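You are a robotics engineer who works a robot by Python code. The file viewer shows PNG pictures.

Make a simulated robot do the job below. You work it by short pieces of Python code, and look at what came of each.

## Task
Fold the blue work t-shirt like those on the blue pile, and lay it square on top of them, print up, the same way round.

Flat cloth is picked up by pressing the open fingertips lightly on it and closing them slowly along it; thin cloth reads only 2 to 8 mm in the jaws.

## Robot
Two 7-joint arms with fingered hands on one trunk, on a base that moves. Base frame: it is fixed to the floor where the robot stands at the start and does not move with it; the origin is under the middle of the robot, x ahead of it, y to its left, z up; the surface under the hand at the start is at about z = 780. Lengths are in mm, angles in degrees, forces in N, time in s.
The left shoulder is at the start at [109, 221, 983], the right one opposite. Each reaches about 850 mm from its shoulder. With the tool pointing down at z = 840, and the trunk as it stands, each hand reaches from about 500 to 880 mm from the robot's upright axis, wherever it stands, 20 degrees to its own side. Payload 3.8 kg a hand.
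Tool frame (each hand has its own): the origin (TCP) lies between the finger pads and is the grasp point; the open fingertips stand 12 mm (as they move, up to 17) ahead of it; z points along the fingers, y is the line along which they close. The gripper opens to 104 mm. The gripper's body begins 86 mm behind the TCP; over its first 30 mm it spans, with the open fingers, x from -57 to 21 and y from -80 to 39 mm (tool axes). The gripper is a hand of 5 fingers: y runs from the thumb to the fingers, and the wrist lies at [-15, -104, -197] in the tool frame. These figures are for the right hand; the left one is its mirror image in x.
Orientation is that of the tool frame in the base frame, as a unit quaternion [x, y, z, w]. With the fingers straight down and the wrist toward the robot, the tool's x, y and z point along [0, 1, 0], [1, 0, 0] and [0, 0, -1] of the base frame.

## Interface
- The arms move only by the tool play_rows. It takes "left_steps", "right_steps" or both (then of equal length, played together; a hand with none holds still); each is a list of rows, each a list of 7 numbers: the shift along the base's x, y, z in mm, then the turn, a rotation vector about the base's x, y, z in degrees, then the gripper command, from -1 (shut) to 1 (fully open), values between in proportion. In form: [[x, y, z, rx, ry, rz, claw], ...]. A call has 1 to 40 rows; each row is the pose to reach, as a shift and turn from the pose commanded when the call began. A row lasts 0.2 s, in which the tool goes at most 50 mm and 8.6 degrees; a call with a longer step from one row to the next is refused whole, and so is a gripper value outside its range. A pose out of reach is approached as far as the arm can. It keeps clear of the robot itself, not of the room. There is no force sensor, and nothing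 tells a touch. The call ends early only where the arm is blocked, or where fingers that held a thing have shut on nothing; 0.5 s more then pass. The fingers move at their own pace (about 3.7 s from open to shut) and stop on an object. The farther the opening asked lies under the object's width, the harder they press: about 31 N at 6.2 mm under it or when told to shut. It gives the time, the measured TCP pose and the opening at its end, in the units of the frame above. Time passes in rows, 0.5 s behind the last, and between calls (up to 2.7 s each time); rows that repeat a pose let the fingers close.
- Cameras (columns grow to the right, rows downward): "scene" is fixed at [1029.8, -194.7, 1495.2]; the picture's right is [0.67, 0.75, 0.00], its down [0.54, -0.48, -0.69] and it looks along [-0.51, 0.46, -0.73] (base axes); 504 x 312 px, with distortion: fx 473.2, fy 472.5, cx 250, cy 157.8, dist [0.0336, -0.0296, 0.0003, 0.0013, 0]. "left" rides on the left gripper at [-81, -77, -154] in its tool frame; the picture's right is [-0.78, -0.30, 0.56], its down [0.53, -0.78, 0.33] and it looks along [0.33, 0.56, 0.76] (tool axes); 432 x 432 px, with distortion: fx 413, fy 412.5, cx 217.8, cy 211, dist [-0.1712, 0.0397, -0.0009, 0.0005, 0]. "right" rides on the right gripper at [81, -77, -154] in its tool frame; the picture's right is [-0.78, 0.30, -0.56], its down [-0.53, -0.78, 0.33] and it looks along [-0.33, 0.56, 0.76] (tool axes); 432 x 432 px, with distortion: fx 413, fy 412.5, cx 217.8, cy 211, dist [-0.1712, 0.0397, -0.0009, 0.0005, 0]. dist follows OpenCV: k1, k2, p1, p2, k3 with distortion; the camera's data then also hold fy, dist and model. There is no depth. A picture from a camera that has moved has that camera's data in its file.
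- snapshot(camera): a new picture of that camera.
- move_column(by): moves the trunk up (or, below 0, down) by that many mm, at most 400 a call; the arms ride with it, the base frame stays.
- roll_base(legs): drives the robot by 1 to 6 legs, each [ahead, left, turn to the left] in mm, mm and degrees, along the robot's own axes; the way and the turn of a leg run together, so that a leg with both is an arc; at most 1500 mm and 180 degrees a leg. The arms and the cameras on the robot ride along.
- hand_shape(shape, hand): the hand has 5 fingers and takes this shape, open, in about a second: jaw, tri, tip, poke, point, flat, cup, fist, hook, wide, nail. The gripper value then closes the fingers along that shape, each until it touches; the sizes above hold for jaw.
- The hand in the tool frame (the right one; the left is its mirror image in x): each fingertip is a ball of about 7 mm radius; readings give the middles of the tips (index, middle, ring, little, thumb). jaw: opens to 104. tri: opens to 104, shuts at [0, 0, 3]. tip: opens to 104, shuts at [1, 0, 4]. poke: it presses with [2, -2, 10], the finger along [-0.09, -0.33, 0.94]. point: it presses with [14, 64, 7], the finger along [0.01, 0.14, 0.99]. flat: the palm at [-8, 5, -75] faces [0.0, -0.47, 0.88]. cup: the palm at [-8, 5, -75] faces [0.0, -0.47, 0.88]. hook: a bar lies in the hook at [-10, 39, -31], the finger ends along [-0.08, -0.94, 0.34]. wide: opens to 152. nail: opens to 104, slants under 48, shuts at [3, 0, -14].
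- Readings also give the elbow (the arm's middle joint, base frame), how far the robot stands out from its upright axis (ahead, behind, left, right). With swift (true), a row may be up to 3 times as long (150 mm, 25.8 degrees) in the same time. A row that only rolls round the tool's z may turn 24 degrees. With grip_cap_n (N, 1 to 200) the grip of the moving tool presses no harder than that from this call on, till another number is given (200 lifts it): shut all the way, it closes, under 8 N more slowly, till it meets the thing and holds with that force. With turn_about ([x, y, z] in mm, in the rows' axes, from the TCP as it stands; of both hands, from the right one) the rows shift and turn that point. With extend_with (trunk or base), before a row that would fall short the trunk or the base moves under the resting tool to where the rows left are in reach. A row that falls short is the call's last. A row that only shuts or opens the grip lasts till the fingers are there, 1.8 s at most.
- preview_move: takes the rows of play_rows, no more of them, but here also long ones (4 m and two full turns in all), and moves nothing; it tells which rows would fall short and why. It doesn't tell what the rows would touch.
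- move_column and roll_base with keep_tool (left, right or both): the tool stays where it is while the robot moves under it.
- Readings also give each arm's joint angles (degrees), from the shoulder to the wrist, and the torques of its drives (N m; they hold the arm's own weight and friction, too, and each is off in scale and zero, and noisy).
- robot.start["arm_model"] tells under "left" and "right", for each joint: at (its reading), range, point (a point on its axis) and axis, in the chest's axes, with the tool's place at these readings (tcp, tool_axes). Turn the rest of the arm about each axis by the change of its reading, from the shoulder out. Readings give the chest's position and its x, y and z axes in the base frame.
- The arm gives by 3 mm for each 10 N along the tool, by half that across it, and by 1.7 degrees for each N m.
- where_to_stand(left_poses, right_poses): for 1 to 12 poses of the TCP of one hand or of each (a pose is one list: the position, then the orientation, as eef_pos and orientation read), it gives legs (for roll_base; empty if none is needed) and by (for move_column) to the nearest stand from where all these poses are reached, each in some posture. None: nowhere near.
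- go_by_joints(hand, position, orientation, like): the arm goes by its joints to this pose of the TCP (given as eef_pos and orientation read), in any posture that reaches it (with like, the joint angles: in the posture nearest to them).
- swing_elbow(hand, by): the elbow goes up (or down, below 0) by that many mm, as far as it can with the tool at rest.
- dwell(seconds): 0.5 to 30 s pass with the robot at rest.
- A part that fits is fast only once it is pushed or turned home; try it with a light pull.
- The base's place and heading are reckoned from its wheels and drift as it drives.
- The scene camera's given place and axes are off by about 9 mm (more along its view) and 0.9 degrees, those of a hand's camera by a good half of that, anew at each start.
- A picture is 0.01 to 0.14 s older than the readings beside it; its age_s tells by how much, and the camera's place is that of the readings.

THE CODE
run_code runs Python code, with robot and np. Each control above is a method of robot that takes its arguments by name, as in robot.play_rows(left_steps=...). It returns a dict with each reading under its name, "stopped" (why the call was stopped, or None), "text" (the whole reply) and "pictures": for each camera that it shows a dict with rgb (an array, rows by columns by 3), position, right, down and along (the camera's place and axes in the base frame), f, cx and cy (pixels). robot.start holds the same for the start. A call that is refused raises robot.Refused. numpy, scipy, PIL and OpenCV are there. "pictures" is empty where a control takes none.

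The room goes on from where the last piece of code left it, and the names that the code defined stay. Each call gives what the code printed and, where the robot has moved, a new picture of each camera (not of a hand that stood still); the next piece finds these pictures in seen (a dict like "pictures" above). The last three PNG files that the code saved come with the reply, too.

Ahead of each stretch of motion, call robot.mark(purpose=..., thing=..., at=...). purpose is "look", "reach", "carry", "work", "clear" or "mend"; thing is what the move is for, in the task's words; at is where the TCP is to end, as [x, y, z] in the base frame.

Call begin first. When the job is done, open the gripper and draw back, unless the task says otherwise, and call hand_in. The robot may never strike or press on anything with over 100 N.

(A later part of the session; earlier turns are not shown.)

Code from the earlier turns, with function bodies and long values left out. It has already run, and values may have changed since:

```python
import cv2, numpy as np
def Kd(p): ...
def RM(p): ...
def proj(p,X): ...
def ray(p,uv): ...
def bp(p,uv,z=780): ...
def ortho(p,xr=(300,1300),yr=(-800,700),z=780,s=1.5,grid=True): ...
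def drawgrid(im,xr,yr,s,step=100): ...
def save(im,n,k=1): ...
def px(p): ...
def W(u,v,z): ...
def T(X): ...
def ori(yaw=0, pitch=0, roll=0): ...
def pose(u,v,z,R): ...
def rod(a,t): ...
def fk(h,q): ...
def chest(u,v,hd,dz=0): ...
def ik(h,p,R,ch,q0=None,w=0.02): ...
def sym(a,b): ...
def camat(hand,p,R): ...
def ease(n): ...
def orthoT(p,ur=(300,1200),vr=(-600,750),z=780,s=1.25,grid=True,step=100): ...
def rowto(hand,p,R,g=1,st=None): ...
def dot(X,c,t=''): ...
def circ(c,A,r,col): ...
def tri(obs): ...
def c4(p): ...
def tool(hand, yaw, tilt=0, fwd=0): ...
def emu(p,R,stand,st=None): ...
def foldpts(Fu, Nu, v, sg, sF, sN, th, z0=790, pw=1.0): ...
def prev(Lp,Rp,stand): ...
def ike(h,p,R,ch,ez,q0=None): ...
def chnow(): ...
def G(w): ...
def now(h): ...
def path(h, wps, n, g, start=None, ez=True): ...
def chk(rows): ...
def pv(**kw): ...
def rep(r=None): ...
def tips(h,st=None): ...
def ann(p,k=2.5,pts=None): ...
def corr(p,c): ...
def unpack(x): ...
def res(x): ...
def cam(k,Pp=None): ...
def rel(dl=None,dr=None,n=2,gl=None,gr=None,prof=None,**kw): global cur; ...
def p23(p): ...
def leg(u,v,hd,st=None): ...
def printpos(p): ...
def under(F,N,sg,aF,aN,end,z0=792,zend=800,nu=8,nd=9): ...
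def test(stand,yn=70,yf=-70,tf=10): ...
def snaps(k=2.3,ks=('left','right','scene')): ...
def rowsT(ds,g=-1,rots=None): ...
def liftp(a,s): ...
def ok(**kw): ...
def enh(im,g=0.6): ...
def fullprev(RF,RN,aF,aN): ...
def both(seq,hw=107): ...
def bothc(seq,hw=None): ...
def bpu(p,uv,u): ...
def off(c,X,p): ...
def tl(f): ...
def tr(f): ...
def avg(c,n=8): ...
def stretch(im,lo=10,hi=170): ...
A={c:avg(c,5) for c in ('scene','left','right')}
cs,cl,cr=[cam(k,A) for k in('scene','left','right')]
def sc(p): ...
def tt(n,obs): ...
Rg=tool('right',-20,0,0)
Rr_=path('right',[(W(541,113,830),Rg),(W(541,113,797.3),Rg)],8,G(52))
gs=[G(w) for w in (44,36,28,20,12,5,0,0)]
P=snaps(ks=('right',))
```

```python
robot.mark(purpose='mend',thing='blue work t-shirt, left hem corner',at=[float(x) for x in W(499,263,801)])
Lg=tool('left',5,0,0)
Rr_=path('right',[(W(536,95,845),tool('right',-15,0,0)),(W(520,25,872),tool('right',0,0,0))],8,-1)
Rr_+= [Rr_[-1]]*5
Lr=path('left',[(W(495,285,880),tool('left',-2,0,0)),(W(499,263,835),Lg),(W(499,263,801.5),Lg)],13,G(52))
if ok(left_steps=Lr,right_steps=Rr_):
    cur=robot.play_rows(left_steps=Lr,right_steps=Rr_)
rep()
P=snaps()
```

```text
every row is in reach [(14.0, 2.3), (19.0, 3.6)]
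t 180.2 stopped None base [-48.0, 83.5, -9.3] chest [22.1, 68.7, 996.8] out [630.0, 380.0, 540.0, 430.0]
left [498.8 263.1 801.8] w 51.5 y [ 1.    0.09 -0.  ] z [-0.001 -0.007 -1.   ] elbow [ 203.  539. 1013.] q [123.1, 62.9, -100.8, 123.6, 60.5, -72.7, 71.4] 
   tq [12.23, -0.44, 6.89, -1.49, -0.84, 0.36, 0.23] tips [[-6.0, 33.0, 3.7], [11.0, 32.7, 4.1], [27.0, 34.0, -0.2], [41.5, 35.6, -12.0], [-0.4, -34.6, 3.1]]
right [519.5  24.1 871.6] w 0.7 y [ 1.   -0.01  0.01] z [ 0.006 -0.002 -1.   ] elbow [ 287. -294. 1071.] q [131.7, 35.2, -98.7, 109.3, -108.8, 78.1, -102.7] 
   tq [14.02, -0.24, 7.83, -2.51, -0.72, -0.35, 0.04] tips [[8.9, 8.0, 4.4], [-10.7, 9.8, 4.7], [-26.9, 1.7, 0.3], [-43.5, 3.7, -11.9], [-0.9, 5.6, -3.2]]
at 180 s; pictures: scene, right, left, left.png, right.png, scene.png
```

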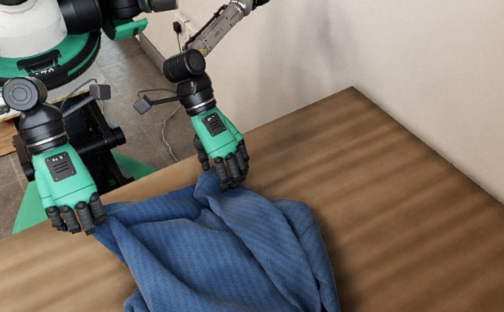

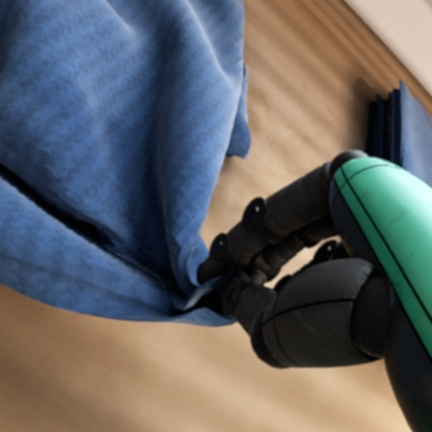

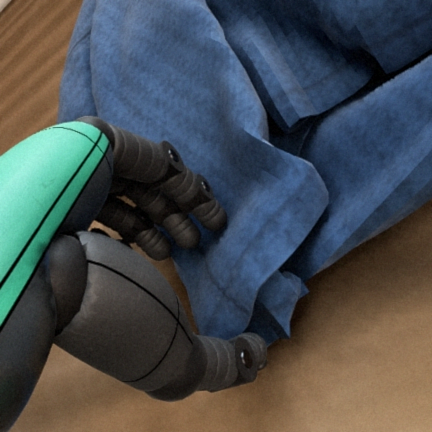

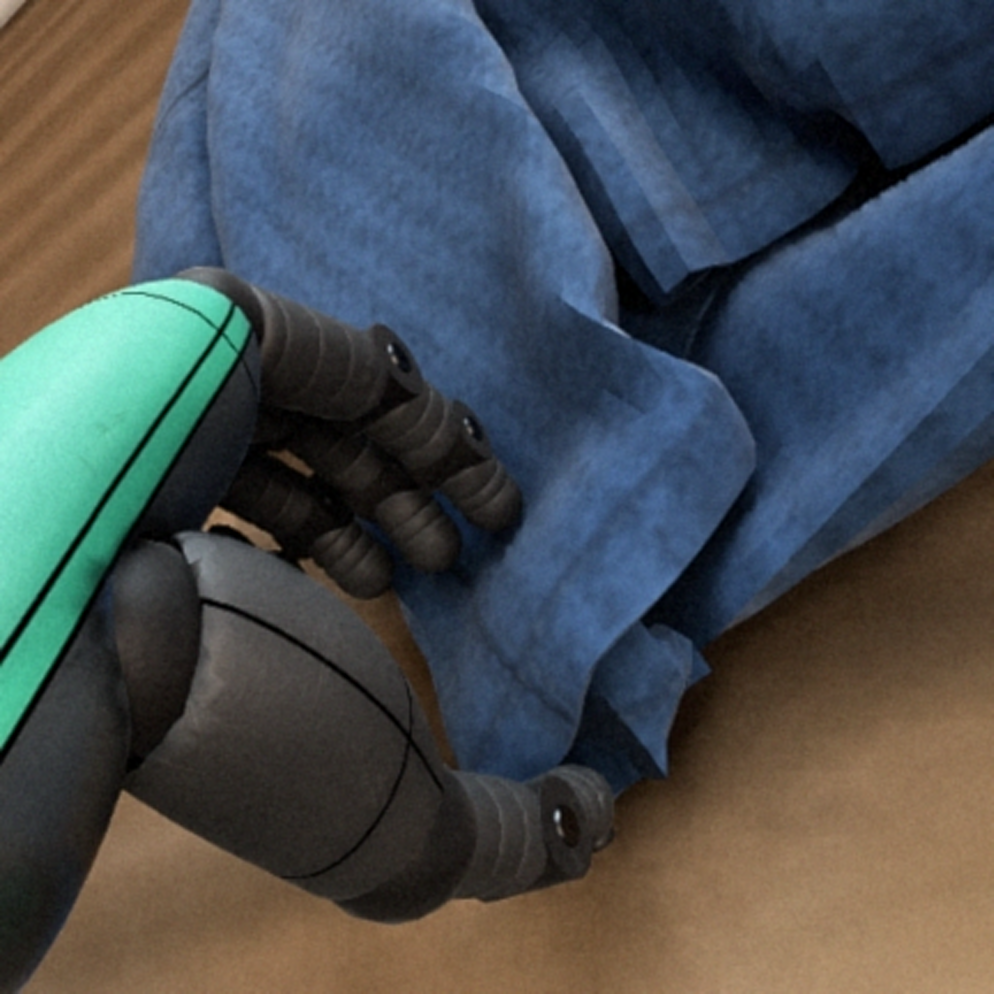

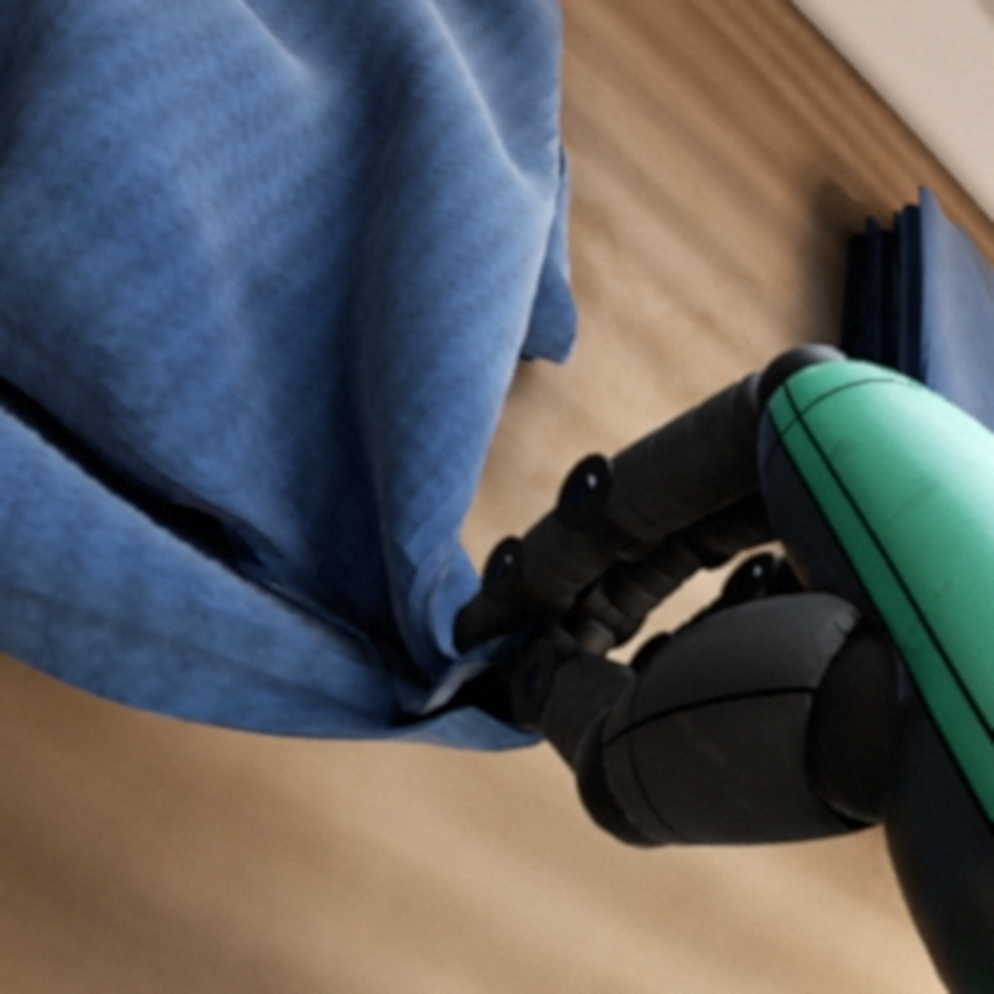

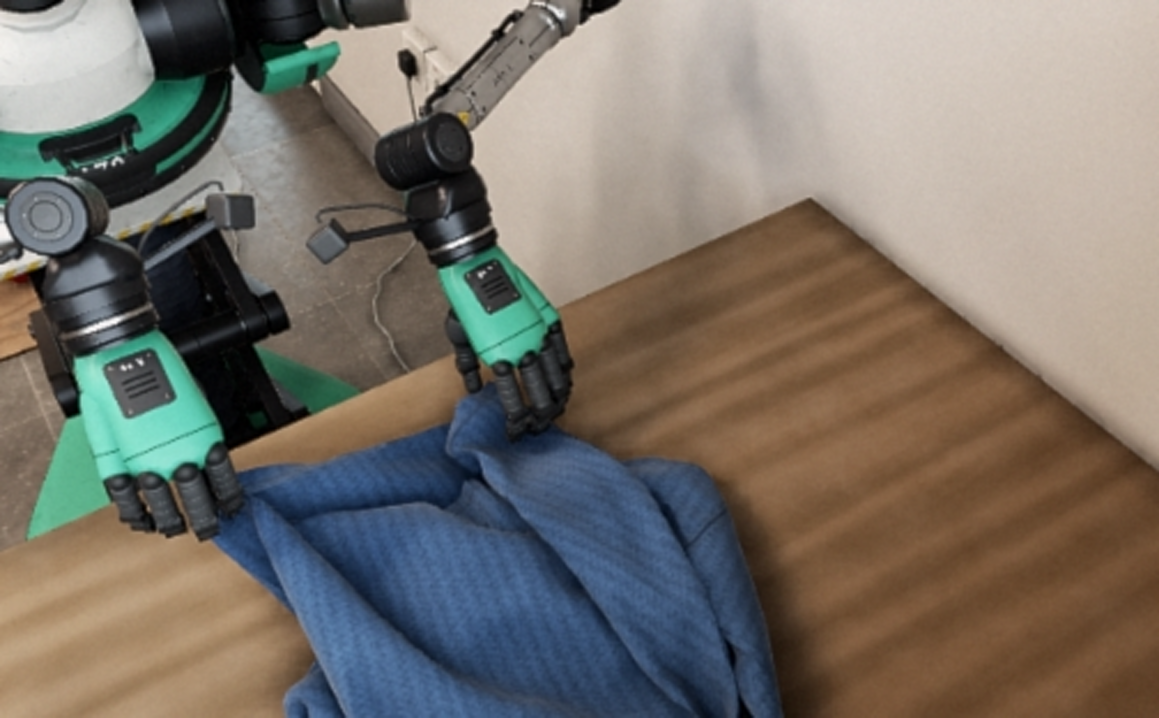

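```python
rel((-10,-2,0),None,gl=gs,prof=[.2,.4,.6,.8,1,1,1,1])
rep()
P=snaps(ks=('left',));save(P['left']['rgb'],'a.png',2.3)
Lr=path('left',[(W(492,275,850),tool('left',3,0,0)),(W(505,340,885),tool('left',0,0,0))],7,-1)
if cur['left_width']<15 and ok(left_steps=Lr):
    cur=robot.play_rows(left_steps=Lr)
rep()
P=snaps(ks=('left','scene'))
```

```text
t 182.7 stopped None base [-48.0, 83.5, -9.3] chest [22.0, 68.7, 996.9] out [630.0, 380.0, 540.0, 430.0]
left [489.1 260.9 801.3] w 5.8 y [ 1.    0.09 -0.  ] z [-0.001 -0.007 -1.   ] elbow [ 200.  541. 1012.] q [123.0, 63.7, -100.6, 125.7, 60.0, -73.6, 72.6] 
   tq [11.99, -1.23, 6.74, -1.77, -0.77, 0.25, 0.21] tips [[-4.9, 16.8, 4.5], [11.1, 5.4, 0.9], [27.1, 6.8, -0.2], [42.7, 7.6, -10.9], [-2.9, 7.0, -4.0]]
right [519.3  24.1 871.6] w 0.7 y [ 1.   -0.    0.01] z [ 0.006 -0.002 -1.   ] elbow [ 287. -294. 1071.] q [131.7, 35.2, -98.7, 109.3, -108.8, 78.1, -102.7] 
   tq [13.88, -0.21, 8.03, -2.3, -0.68, -0.35, 0.07] tips [[8.9, 8.0, 4.4], [-10.7, 9.8, 4.7], [-26.9, 1.7, 0.3], [-43.5, 3.7, -11.9], [-0.9, 5.6, -3.2]]
every row is in reach [(22.0, 0.9)]
t 184.8 stopped None base [-48.0, 83.5, -9.3] chest [22.2, 68.7, 996.3] out [630.0, 380.0, 560.0, 430.0]
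left [505.  340.6 884.8] w 2.9 y [1. 0. 0.] z [ 0.003 -0.003 -1.   ] elbow [ 153.  564. 1018.] q [130.3, 73.5, -94.4, 118.1, 75.3, -74.0, 47.0] 
   tq [10.62, -2.82, 7.02, -2.02, -0.73, 0.5, 0.26] tips [[-9.2, 16.4, 4.5], [10.9, 2.8, 1.0], [26.9, 3.3, -0.5], [43.2, 5.8, -12.4], [-5.0, 6.9, -3.6]]
right [519.3  24.  871.6] w 0.7 y [ 1.   -0.01  0.01] z [ 0.006 -0.002 -1.   ] elbow [ 287. -294. 1071.] q [131.7, 35.3, -98.6, 109.4, -108.8, 78.1, -102.7] 
   tq [13.84, -0.37, 7.75, -2.3, -0.73, -0.3, 0.05] tips [[8.9, 8.0, 4.4], [-10.7, 9.8, 4.7], [-26.9, 1.7, 0.3], [-43.5, 3.7, -11.9], [-0.9, 5.6, -3.2]]
at 186 s; pictures: scene, left, a.png, left.png, scene.png
```

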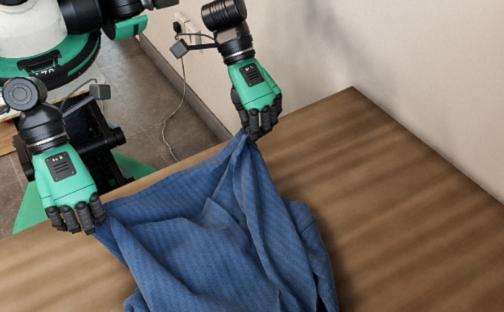

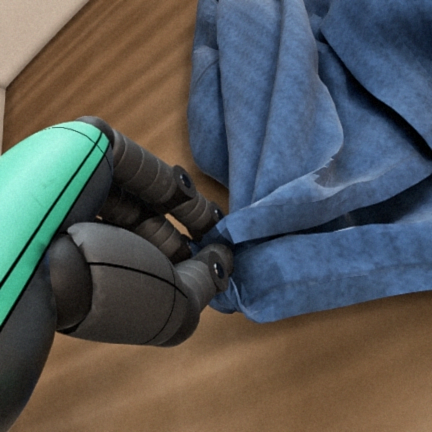

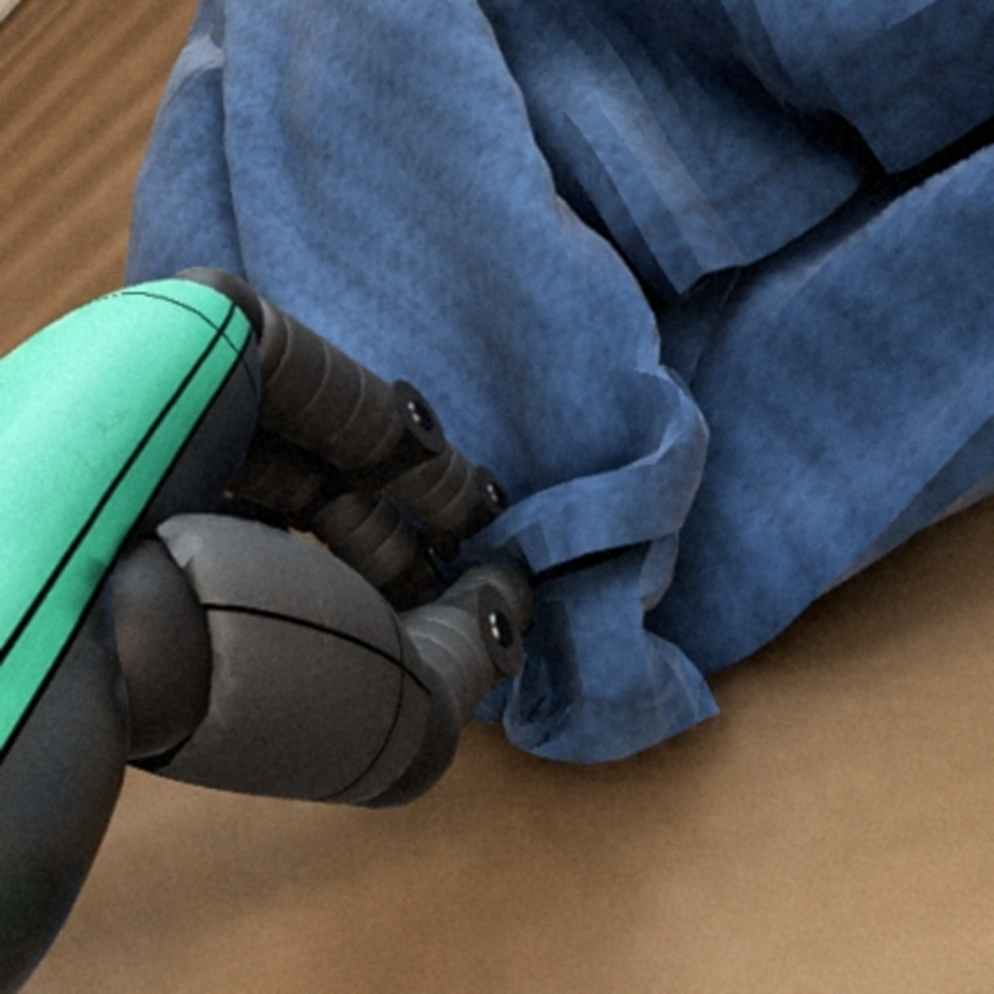

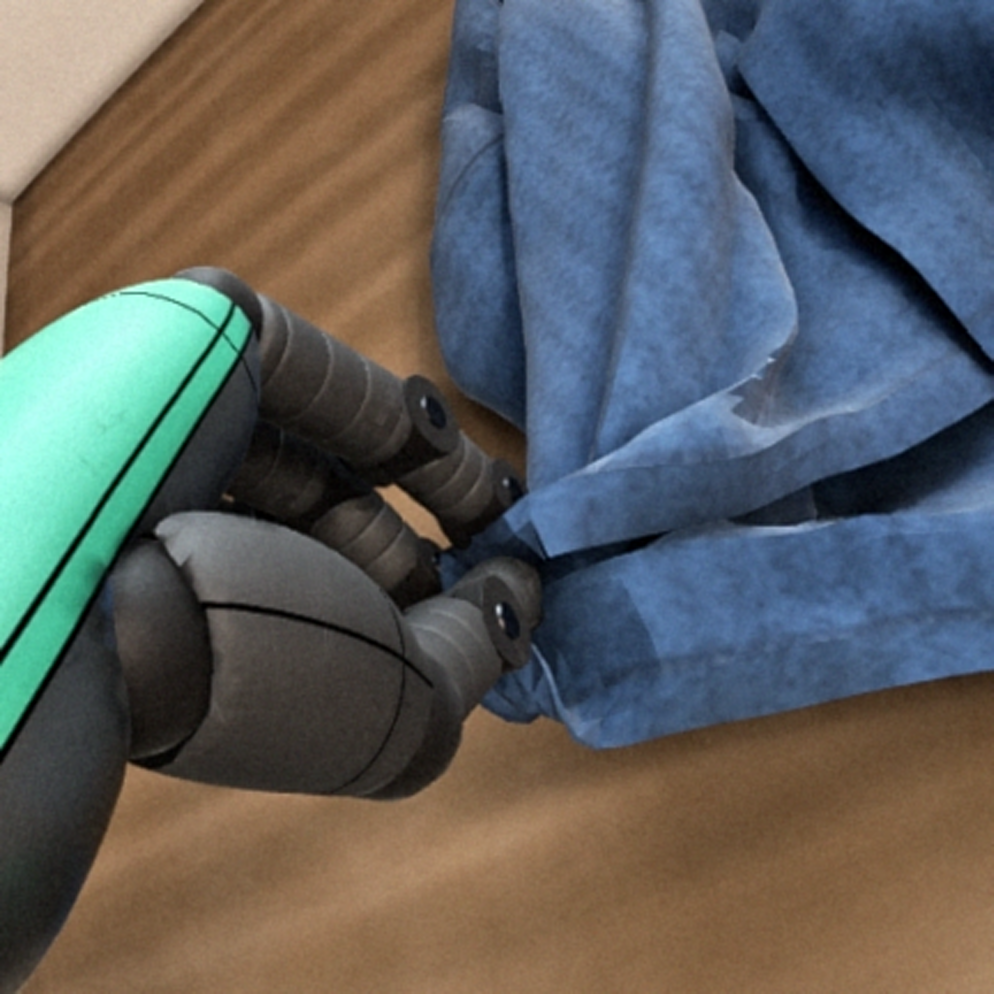

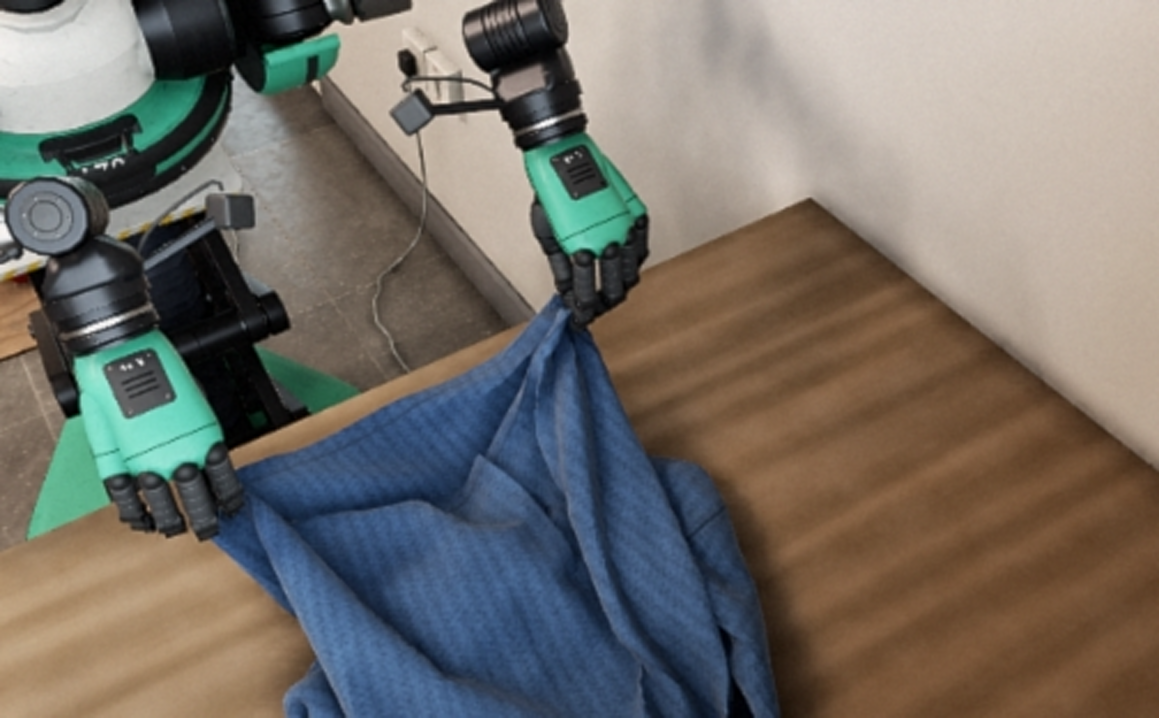

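```python
robot.mark(purpose='mend',thing='blue work t-shirt',at=[float(x) for x in W(520,195,1000)])
Lr=path('left',[(W(525,380,1000),tool('left',0,0,12))],7,-1)
Rr_=path('right',[(W(525,5,1000),tool('right',0,0,12))],7,-1)
if ok(left_steps=Lr,right_steps=Rr_):
    cur=robot.play_rows(left_steps=Lr,right_steps=Rr_)
rep()
P=snaps()
```

```text
every row is in reach [(22.0, 2.1), (23.0, 2.1)]
t 187.6 stopped None base [-48.0, 83.5, -9.3] chest [22.1, 68.8, 997.5] out [630.0, 380.0, 560.0, 440.0]
left [525.3 380.  999.9] w 2.2 y [ 0.98 -0.01  0.2 ] z [ 0.204  0.009 -0.979] elbow [ 140.  567. 1030.] q [135.4, 75.0, -85.1, 111.8, 77.2, -75.6, 37.5] 
   tq [10.73, -2.68, 7.2, -2.47, -0.65, 0.7, 0.22] tips [[-7.1, 15.4, 5.6], [10.9, 2.8, 1.0], [26.9, 2.3, -0.5], [43.2, 5.5, -11.6], [-2.9, 7.3, -3.0]]
right [ 525.4    6.  1000.2] w 0.7 y [0.98 0.   0.2 ] z [ 0.203  0.003 -0.979] elbow [ 259. -309. 1111.] q [141.5, 38.7, -91.9, 109.1, -107.3, 82.2, -108.1] 
   tq [13.38, -1.29, 7.5, -3.46, -0.89, -0.38, 0.09] tips [[8.9, 8.0, 4.4], [-10.7, 9.8, 4.7], [-26.9, 1.7, 0.3], [-43.5, 3.7, -11.9], [-0.9, 5.6, -3.2]]
at 189 s; pictures: scene, right, left, left.png, right.png, scene.png
```

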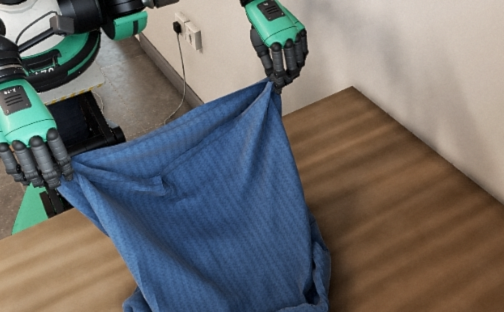

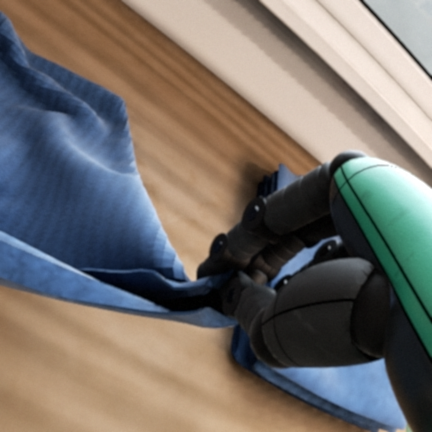

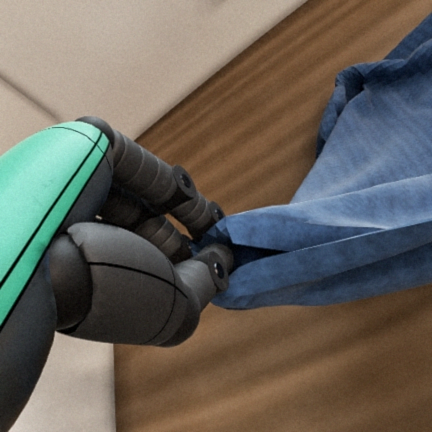

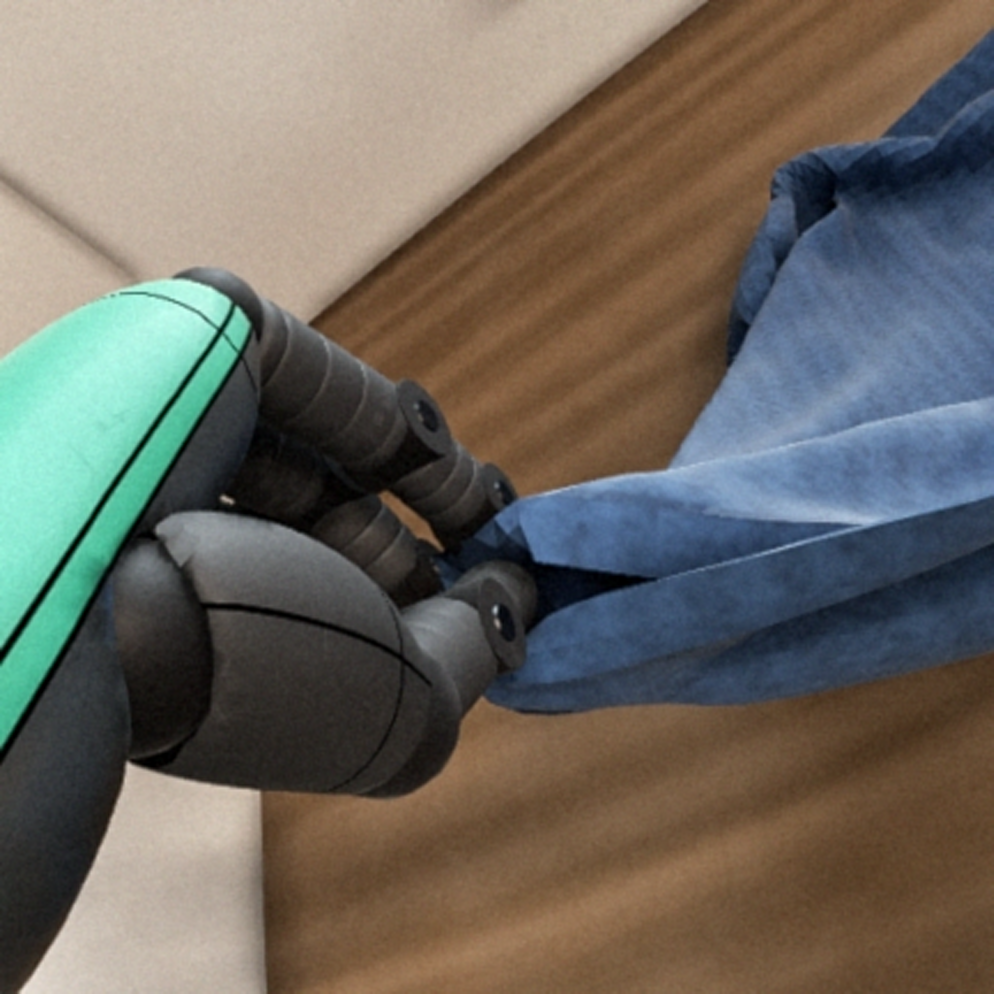

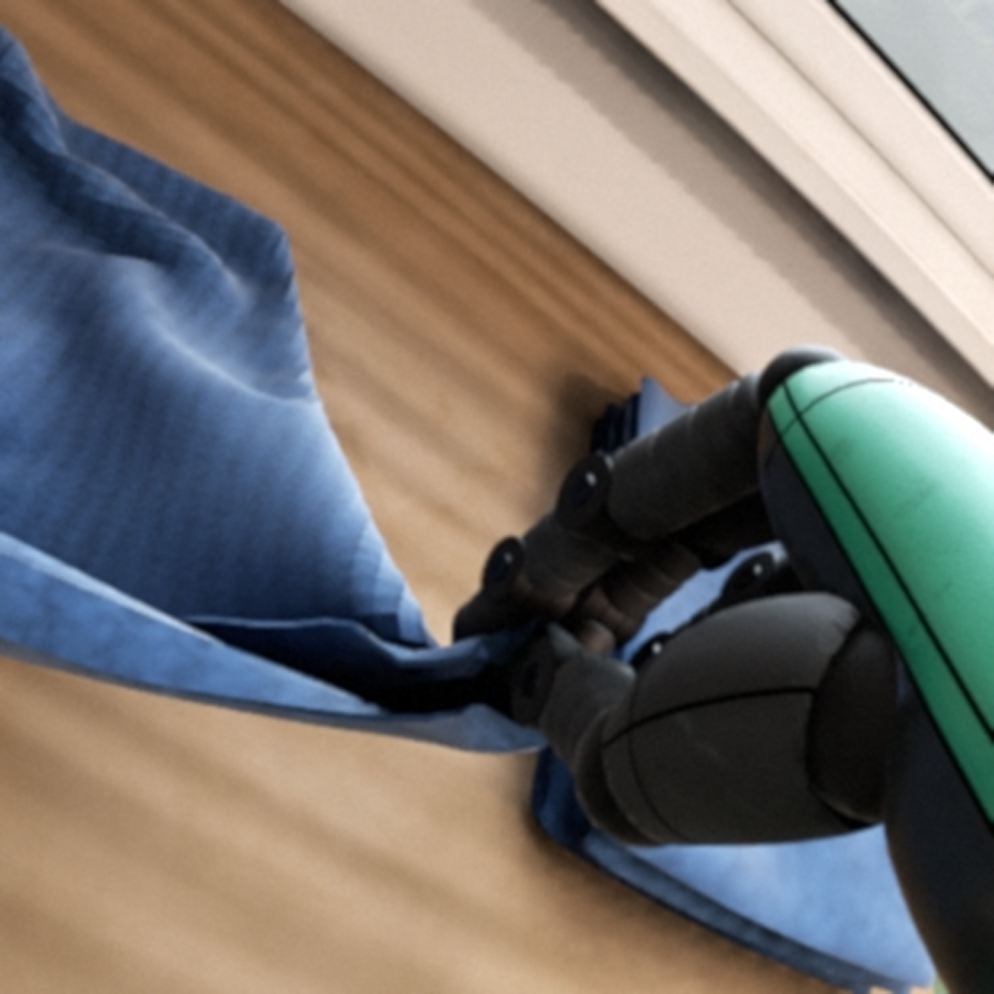

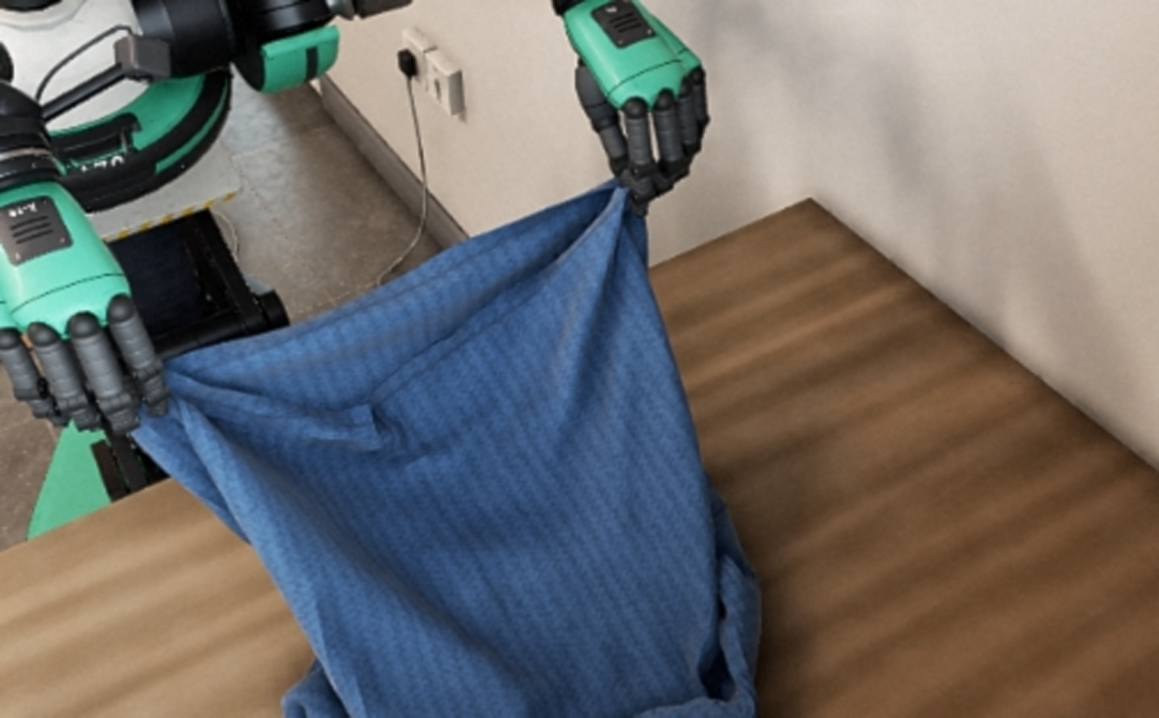

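```python
def both2(seq,hw,yl=0,yr=0):
    return [(W(u,v+hw,z),tool('left',yl,0,f)) for u,v,z,f in seq],[(W(u,v-hw,z),tool('right',yr,0,f)) for u,v,z,f in seq]
for st in [(-60,75,0),(-110,75,0),(-160,65,0)]:
  for f in (45,60,75):
    Lp,Rp=both2([(520,190,1150,25),(500,185,1300,f*.75),(470,180,1490,f),(380,180,1480,f),(375,180,1300,f*.75),(480,185,1150,30),(650,190,1000,30)],200)
    print(st,f,prev(Lp,Rp,st)[:420])
```

```text
(-60, 75, 0) 45 every row is in reach
(-60, 75, 0) 60 every row is in reach
(-60, 75, 0) 75 every row is in reach
(-110, 75, 0) 45 left hand would fall short: row 3 (row 3: joint 1 at its end (1 is at the shoulder); short by 23.0 mm and 1.0 degrees; another posture of the arm reaches the last pose; with extend_with the robot looks for a place from which the r | right hand would fall short: row 3 (row 3: joint 1 at its end (1 is at the shoulder); short by 23.0 mm and 1.0 degrees; another posture of the arm reaches the last pose; with extend_with 
(-110, 75, 0) 60 every row is in reach
(-110, 75, 0) 75 every row is in reach
(-160, 65, 0) 45 left hand would fall short: row 3, 4 (row 3: the arm is stretched; short by 66.0 mm and 4.0 degrees; another posture of the arm reaches the last pose; with extend_with the robot looks for a place from which the rows are in reach) | right hand would fall short: row 3, 4 (row 3: joint 1 at its end (1 is at the shoulder); short by 70.0 mm and 4.0 degrees; another posture of the arm reaches the last pose; with extend_wit
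(-160, 65, 0) 60 every row is in reach
(-160, 65, 0) 75 every row is in reach
at 189 s; pictures: scene
```

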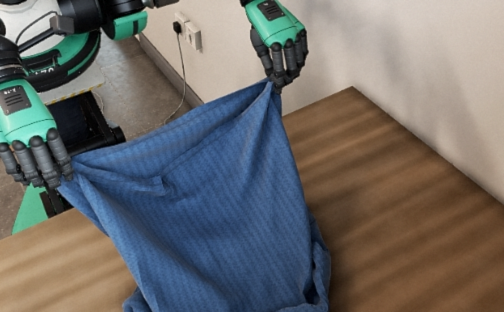

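```python
def b3(seq,hw):
    return [(W(u,v+hw,z),tool('left',-y,0,f)) for u,v,z,f,y in seq],[(W(u,v-hw,z),tool('right',y,0,f)) for u,v,z,f,y in seq]
Lp,Rp=b3([(545,192,1150,28,5),(530,190,1320,45,10),(490,190,1490,60,15)],198)
Lr=path('left',Lp,19,-1);Rr_=path('right',Rp,19,-1)
if ok(left_steps=Lr,right_steps=Rr_):
    robot.mark(purpose='mend',thing='blue work t-shirt',at=[float(x) for x in W(490,190,1490)])
    cur=robot.play_rows(left_steps=Lr,right_steps=Rr_)
rep()
P=snaps()
```

```text
every row is in reach [(33.0, 3.4), (33.0, 3.4)]
t 193.1 stopped None base [-48.0, 83.5, -9.3] chest [22.0, 68.6, 996.5] out [580.0, 380.0, 450.0, 380.0]
left [ 489.2  387.1 1490.9] w 0.4 y [ 0.48 -0.13  0.87] z [ 0.838 -0.223 -0.497] elbow [ 191.  455. 1181.] q [160.3, 38.3, -52.5, 49.2, 75.9, -69.5, 0.6] 
   tq [9.65, -4.52, 1.83, -0.14, -0.29, 1.51, 0.22] tips [[-8.8, 16.3, 5.6], [10.9, 1.1, 0.9], [26.8, 1.8, 0.0], [42.9, 4.3, -11.7], [-3.7, 8.4, -2.9]]
right [ 489.4   -8.7 1490.1] w 0.7 y [0.48 0.13 0.87] z [ 0.841  0.221 -0.494] elbow [ 210. -232. 1213.] q [162.6, 21.6, -63.2, 59.8, -116.4, 67.1, -149.0] 
   tq [9.46, 0.2, 3.4, -2.03, -0.77, -1.41, 0.1] tips [[8.9, 8.0, 4.4], [-10.7, 9.8, 4.7], [-26.9, 1.7, 0.3], [-43.5, 3.7, -11.9], [-0.9, 5.6, -3.2]]
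at 195 s; pictures: scene, right, left, left.png, right.png, scene.png
```

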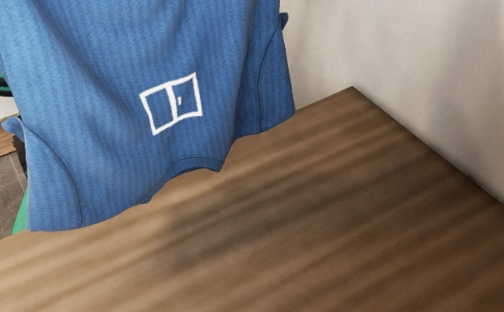

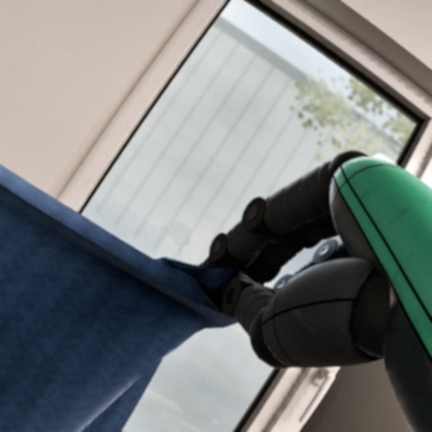

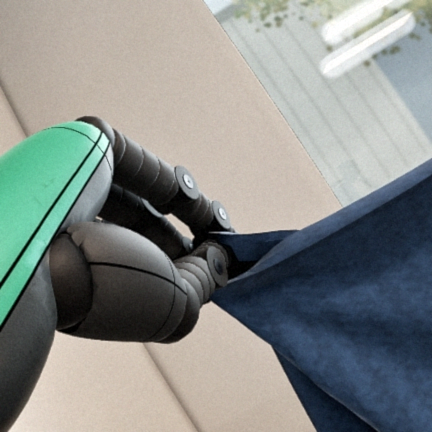

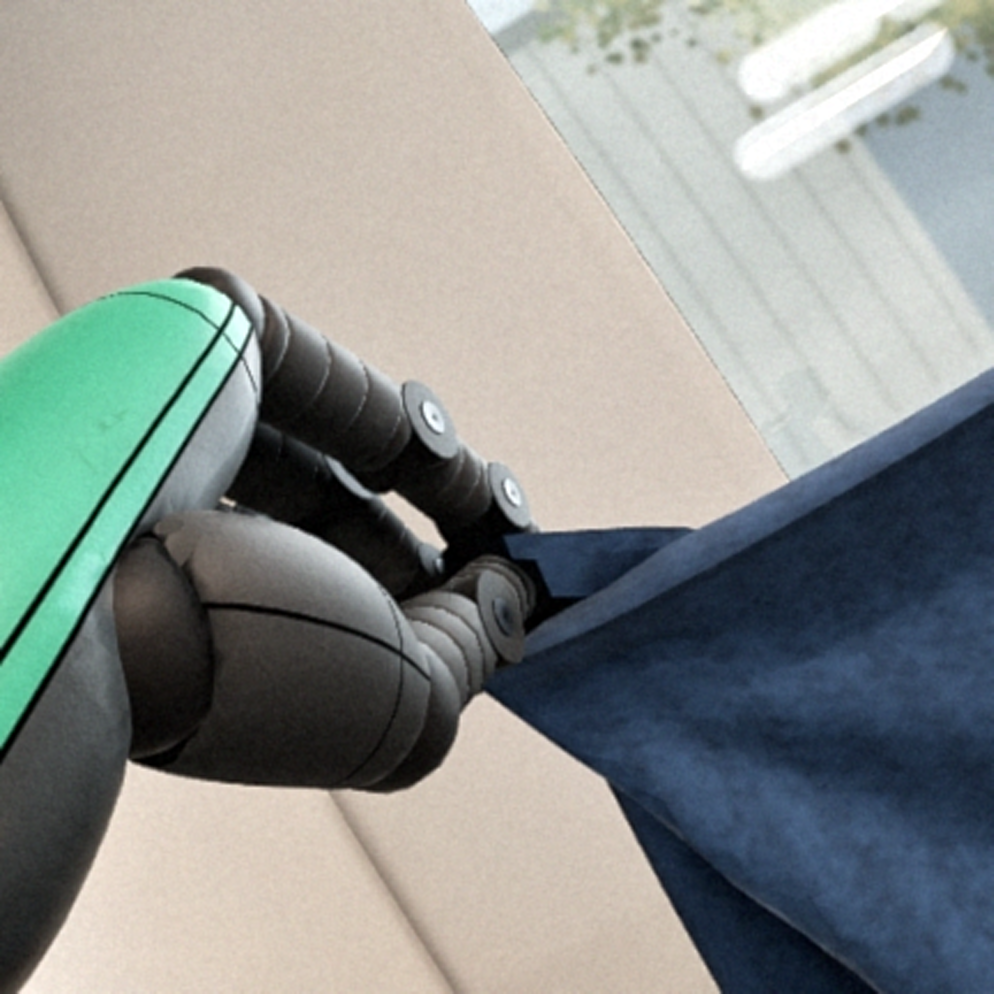

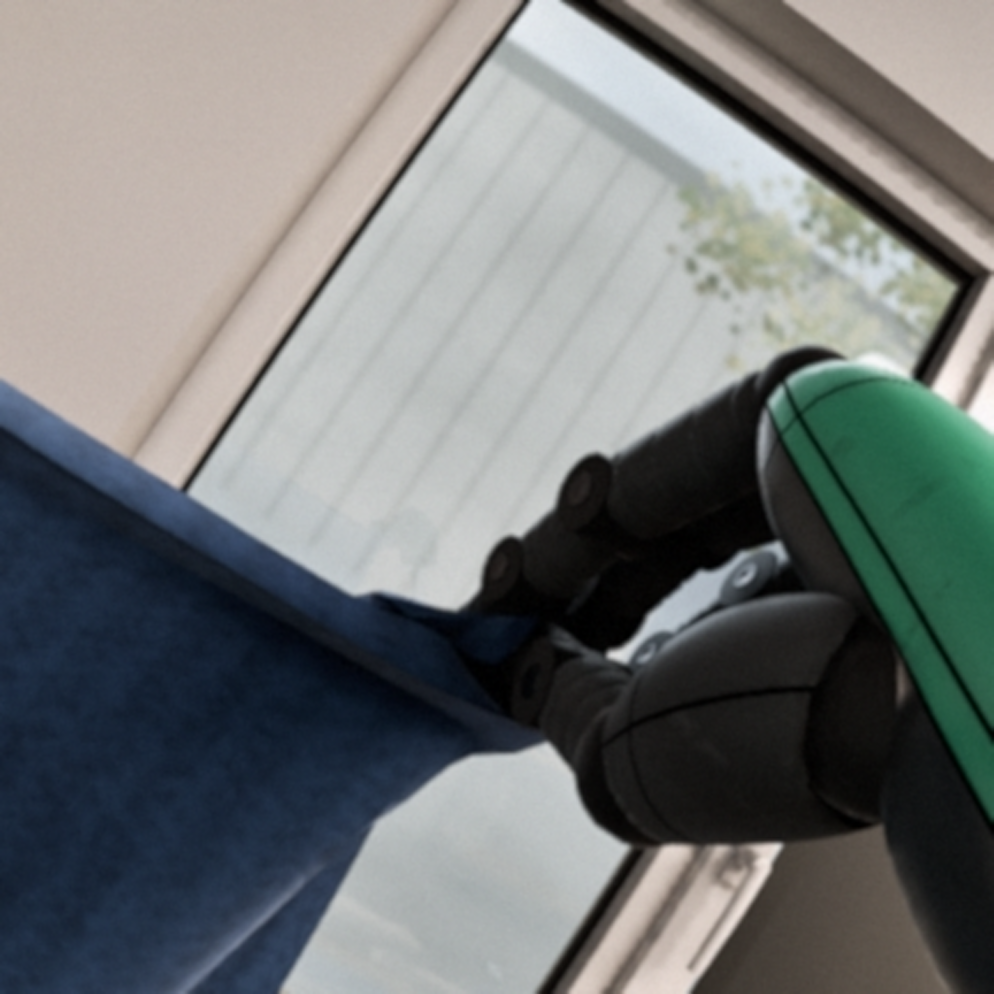

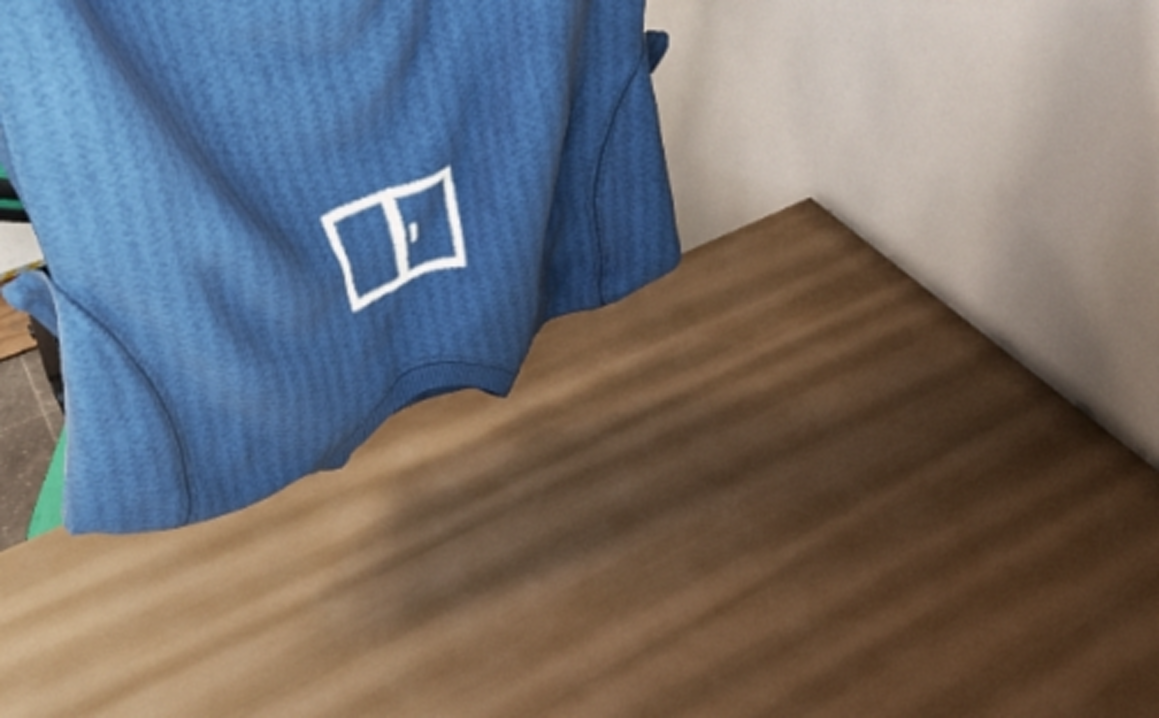

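```python
cs=cam('scene',P)
def shifted(c,b):
    d=dict(c);d['position']=np.array(c['position'])-[b[0],b[1],0];return d
for n,o in {'barL':[((49.2,53.0),(300,365)),((-48,83.5),(272,312))],
            'barR':[((49.2,53.0),(88,455)),((-48,83.5),(55,385))],
            'plate corner':[((49.2,53.0),(268,245)),((-48,83.5),(240,195))]}.items():
    X,e=tri([(shifted(cs,b),p23(p)) for b,p in o]);print(n,T(X).round(0),e)
for st in [(170,75,0),(190,75,0),(205,90,0)]:
  for f in (30,40):
    Lp,Rp=b3([(800,190,1200,f,10),(950,190,1020,f,8),(1030,190,880,f,5),(1060,190,815,f,5),(1085,190,815,f,5)],198)
    print(st,f,prev(Lp,Rp,st)[:420])
```

```text
barL [121. 125. 594.] [[-1.2, 0.6], [1.1, -0.5]]
barR [ 269. -114.  746.] [[-3.9, 1.6], [3.6, -1.4]]
plate corner [ 74. 136. 735.] [[-1.2, 0.6], [1.1, -0.6]]
(170, 75, 0) 30 left hand would fall short: row 5 (row 5: the arm is stretched; short by 12.0 mm and 0.0 degrees; the last pose is in reach with the trunk moved by -50.0 mm; with extend_with the robot looks for a place from which the rows are in  | right hand would fall short: row 5 (row 5: the arm is stretched; short by 9.0 mm and 0.0 degrees; the last pose is in reach with the trunk moved by -50.0 mm; with extend_with the robot lo
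(170, 75, 0) 40 every row is in reach
(190, 75, 0) 30 every row is in reach
(190, 75, 0) 40 every row is in reach
(205, 90, 0) 30 every row is in reach
(205, 90, 0) 40 right hand would fall short: row 4 (row 4: joint 5 at its end (1 is at the shoulder); short by 24.0 mm and 0.0 degrees; another posture of the arm reaches the last pose; with extend_with the robot looks for a place from which the
at 198 s; pictures: scene
```

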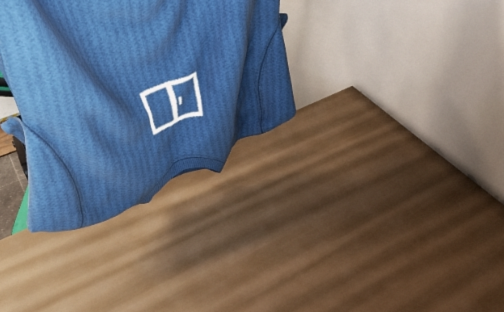

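```python
robot.mark(purpose='mend',thing='blue work t-shirt',at=[float(x) for x in W(400,190,1270)])
cur=robot.roll_base(legs=[leg(-165,72,0)])
rep()
Lp,Rp=b3([(368,190,1470,58,17),(372,190,1380,50,18),(410,190,1275,40,18)],199)
Lr=path('left',Lp,10,-1);Rr_=path('right',Rp,10,-1)
if ok(left_steps=Lr,right_steps=Rr_):
    cur=robot.play_rows(left_steps=Lr,right_steps=Rr_)
rep()
P=snaps()
```

```text
t 200.1 stopped None base [-152.5, 91.1, -9.4] chest [-78.7, 82.4, 996.2] out [580.0, 360.0, 450.0, 380.0]
left [ 388.6  385.1 1489.1] w 0.0 y [ 0.48 -0.12  0.87] z [ 0.838 -0.225 -0.497] elbow [  88.  453. 1180.] q [160.2, 38.5, -52.6, 49.5, 75.8, -69.5, 0.8] 
   tq [11.15, -5.38, 1.85, 0.04, -0.15, 1.42, 0.16] tips [[-7.9, 15.9, 5.9], [10.5, -0.9, 0.1], [26.8, 1.8, 0.0], [42.9, 4.3, -11.7], [-3.9, 9.2, -4.0]]
right [ 389.1  -11.2 1488.6] w 0.7 y [0.48 0.13 0.87] z [ 0.838  0.225 -0.496] elbow [ 107. -236. 1212.] q [162.5, 21.6, -63.0, 59.7, -116.1, 67.1, -149.2] 
   tq [10.65, -0.63, 3.86, -2.19, -0.6, -1.42, 0.07] tips [[8.9, 8.0, 4.4], [-10.7, 9.8, 4.7], [-26.9, 1.7, 0.3], [-43.5, 3.7, -11.9], [-0.9, 5.6, -3.2]]
every row is in reach [(30.0, 2.6), (30.0, 2.6)]
t 203.3 stopped None base [-152.4, 91.1, -9.4] chest [-79.5, 82.4, 995.7] out [600.0, 360.0, 540.0, 460.0]
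left [ 408.4  388.8 1275.4] w 0.0 y [ 0.73 -0.23  0.64] z [ 0.612 -0.197 -0.766] elbow [  79.  536. 1069.] q [136.8, 61.8, -51.8, 85.1, 86.3, -75.8, 9.8] 
   tq [10.85, -3.94, 4.22, -1.46, -0.38, 1.36, 0.2] tips [[-7.9, 15.9, 5.9], [10.5, -0.9, 0.1], [26.8, 1.8, 0.0], [42.9, 4.3, -11.7], [-3.9, 9.2, -4.0]]
right [ 408.3   -9.4 1276.3] w 0.4 y [0.73 0.24 0.64] z [ 0.61   0.203 -0.766] elbow [ 146. -310. 1127.] q [143.2, 37.5, -61.1, 93.2, -111.0, 77.9, -138.6] 
   tq [11.89, -1.59, 5.98, -2.85, -0.85, -1.11, 0.04] tips [[8.9, 8.0, 4.4], [-10.7, 9.8, 4.7], [-26.9, 1.7, 0.3], [-43.5, 3.7, -11.9], [-0.9, 5.6, -3.2]]
at 204 s; pictures: scene, right, left, left.png, right.png, scene.png
```

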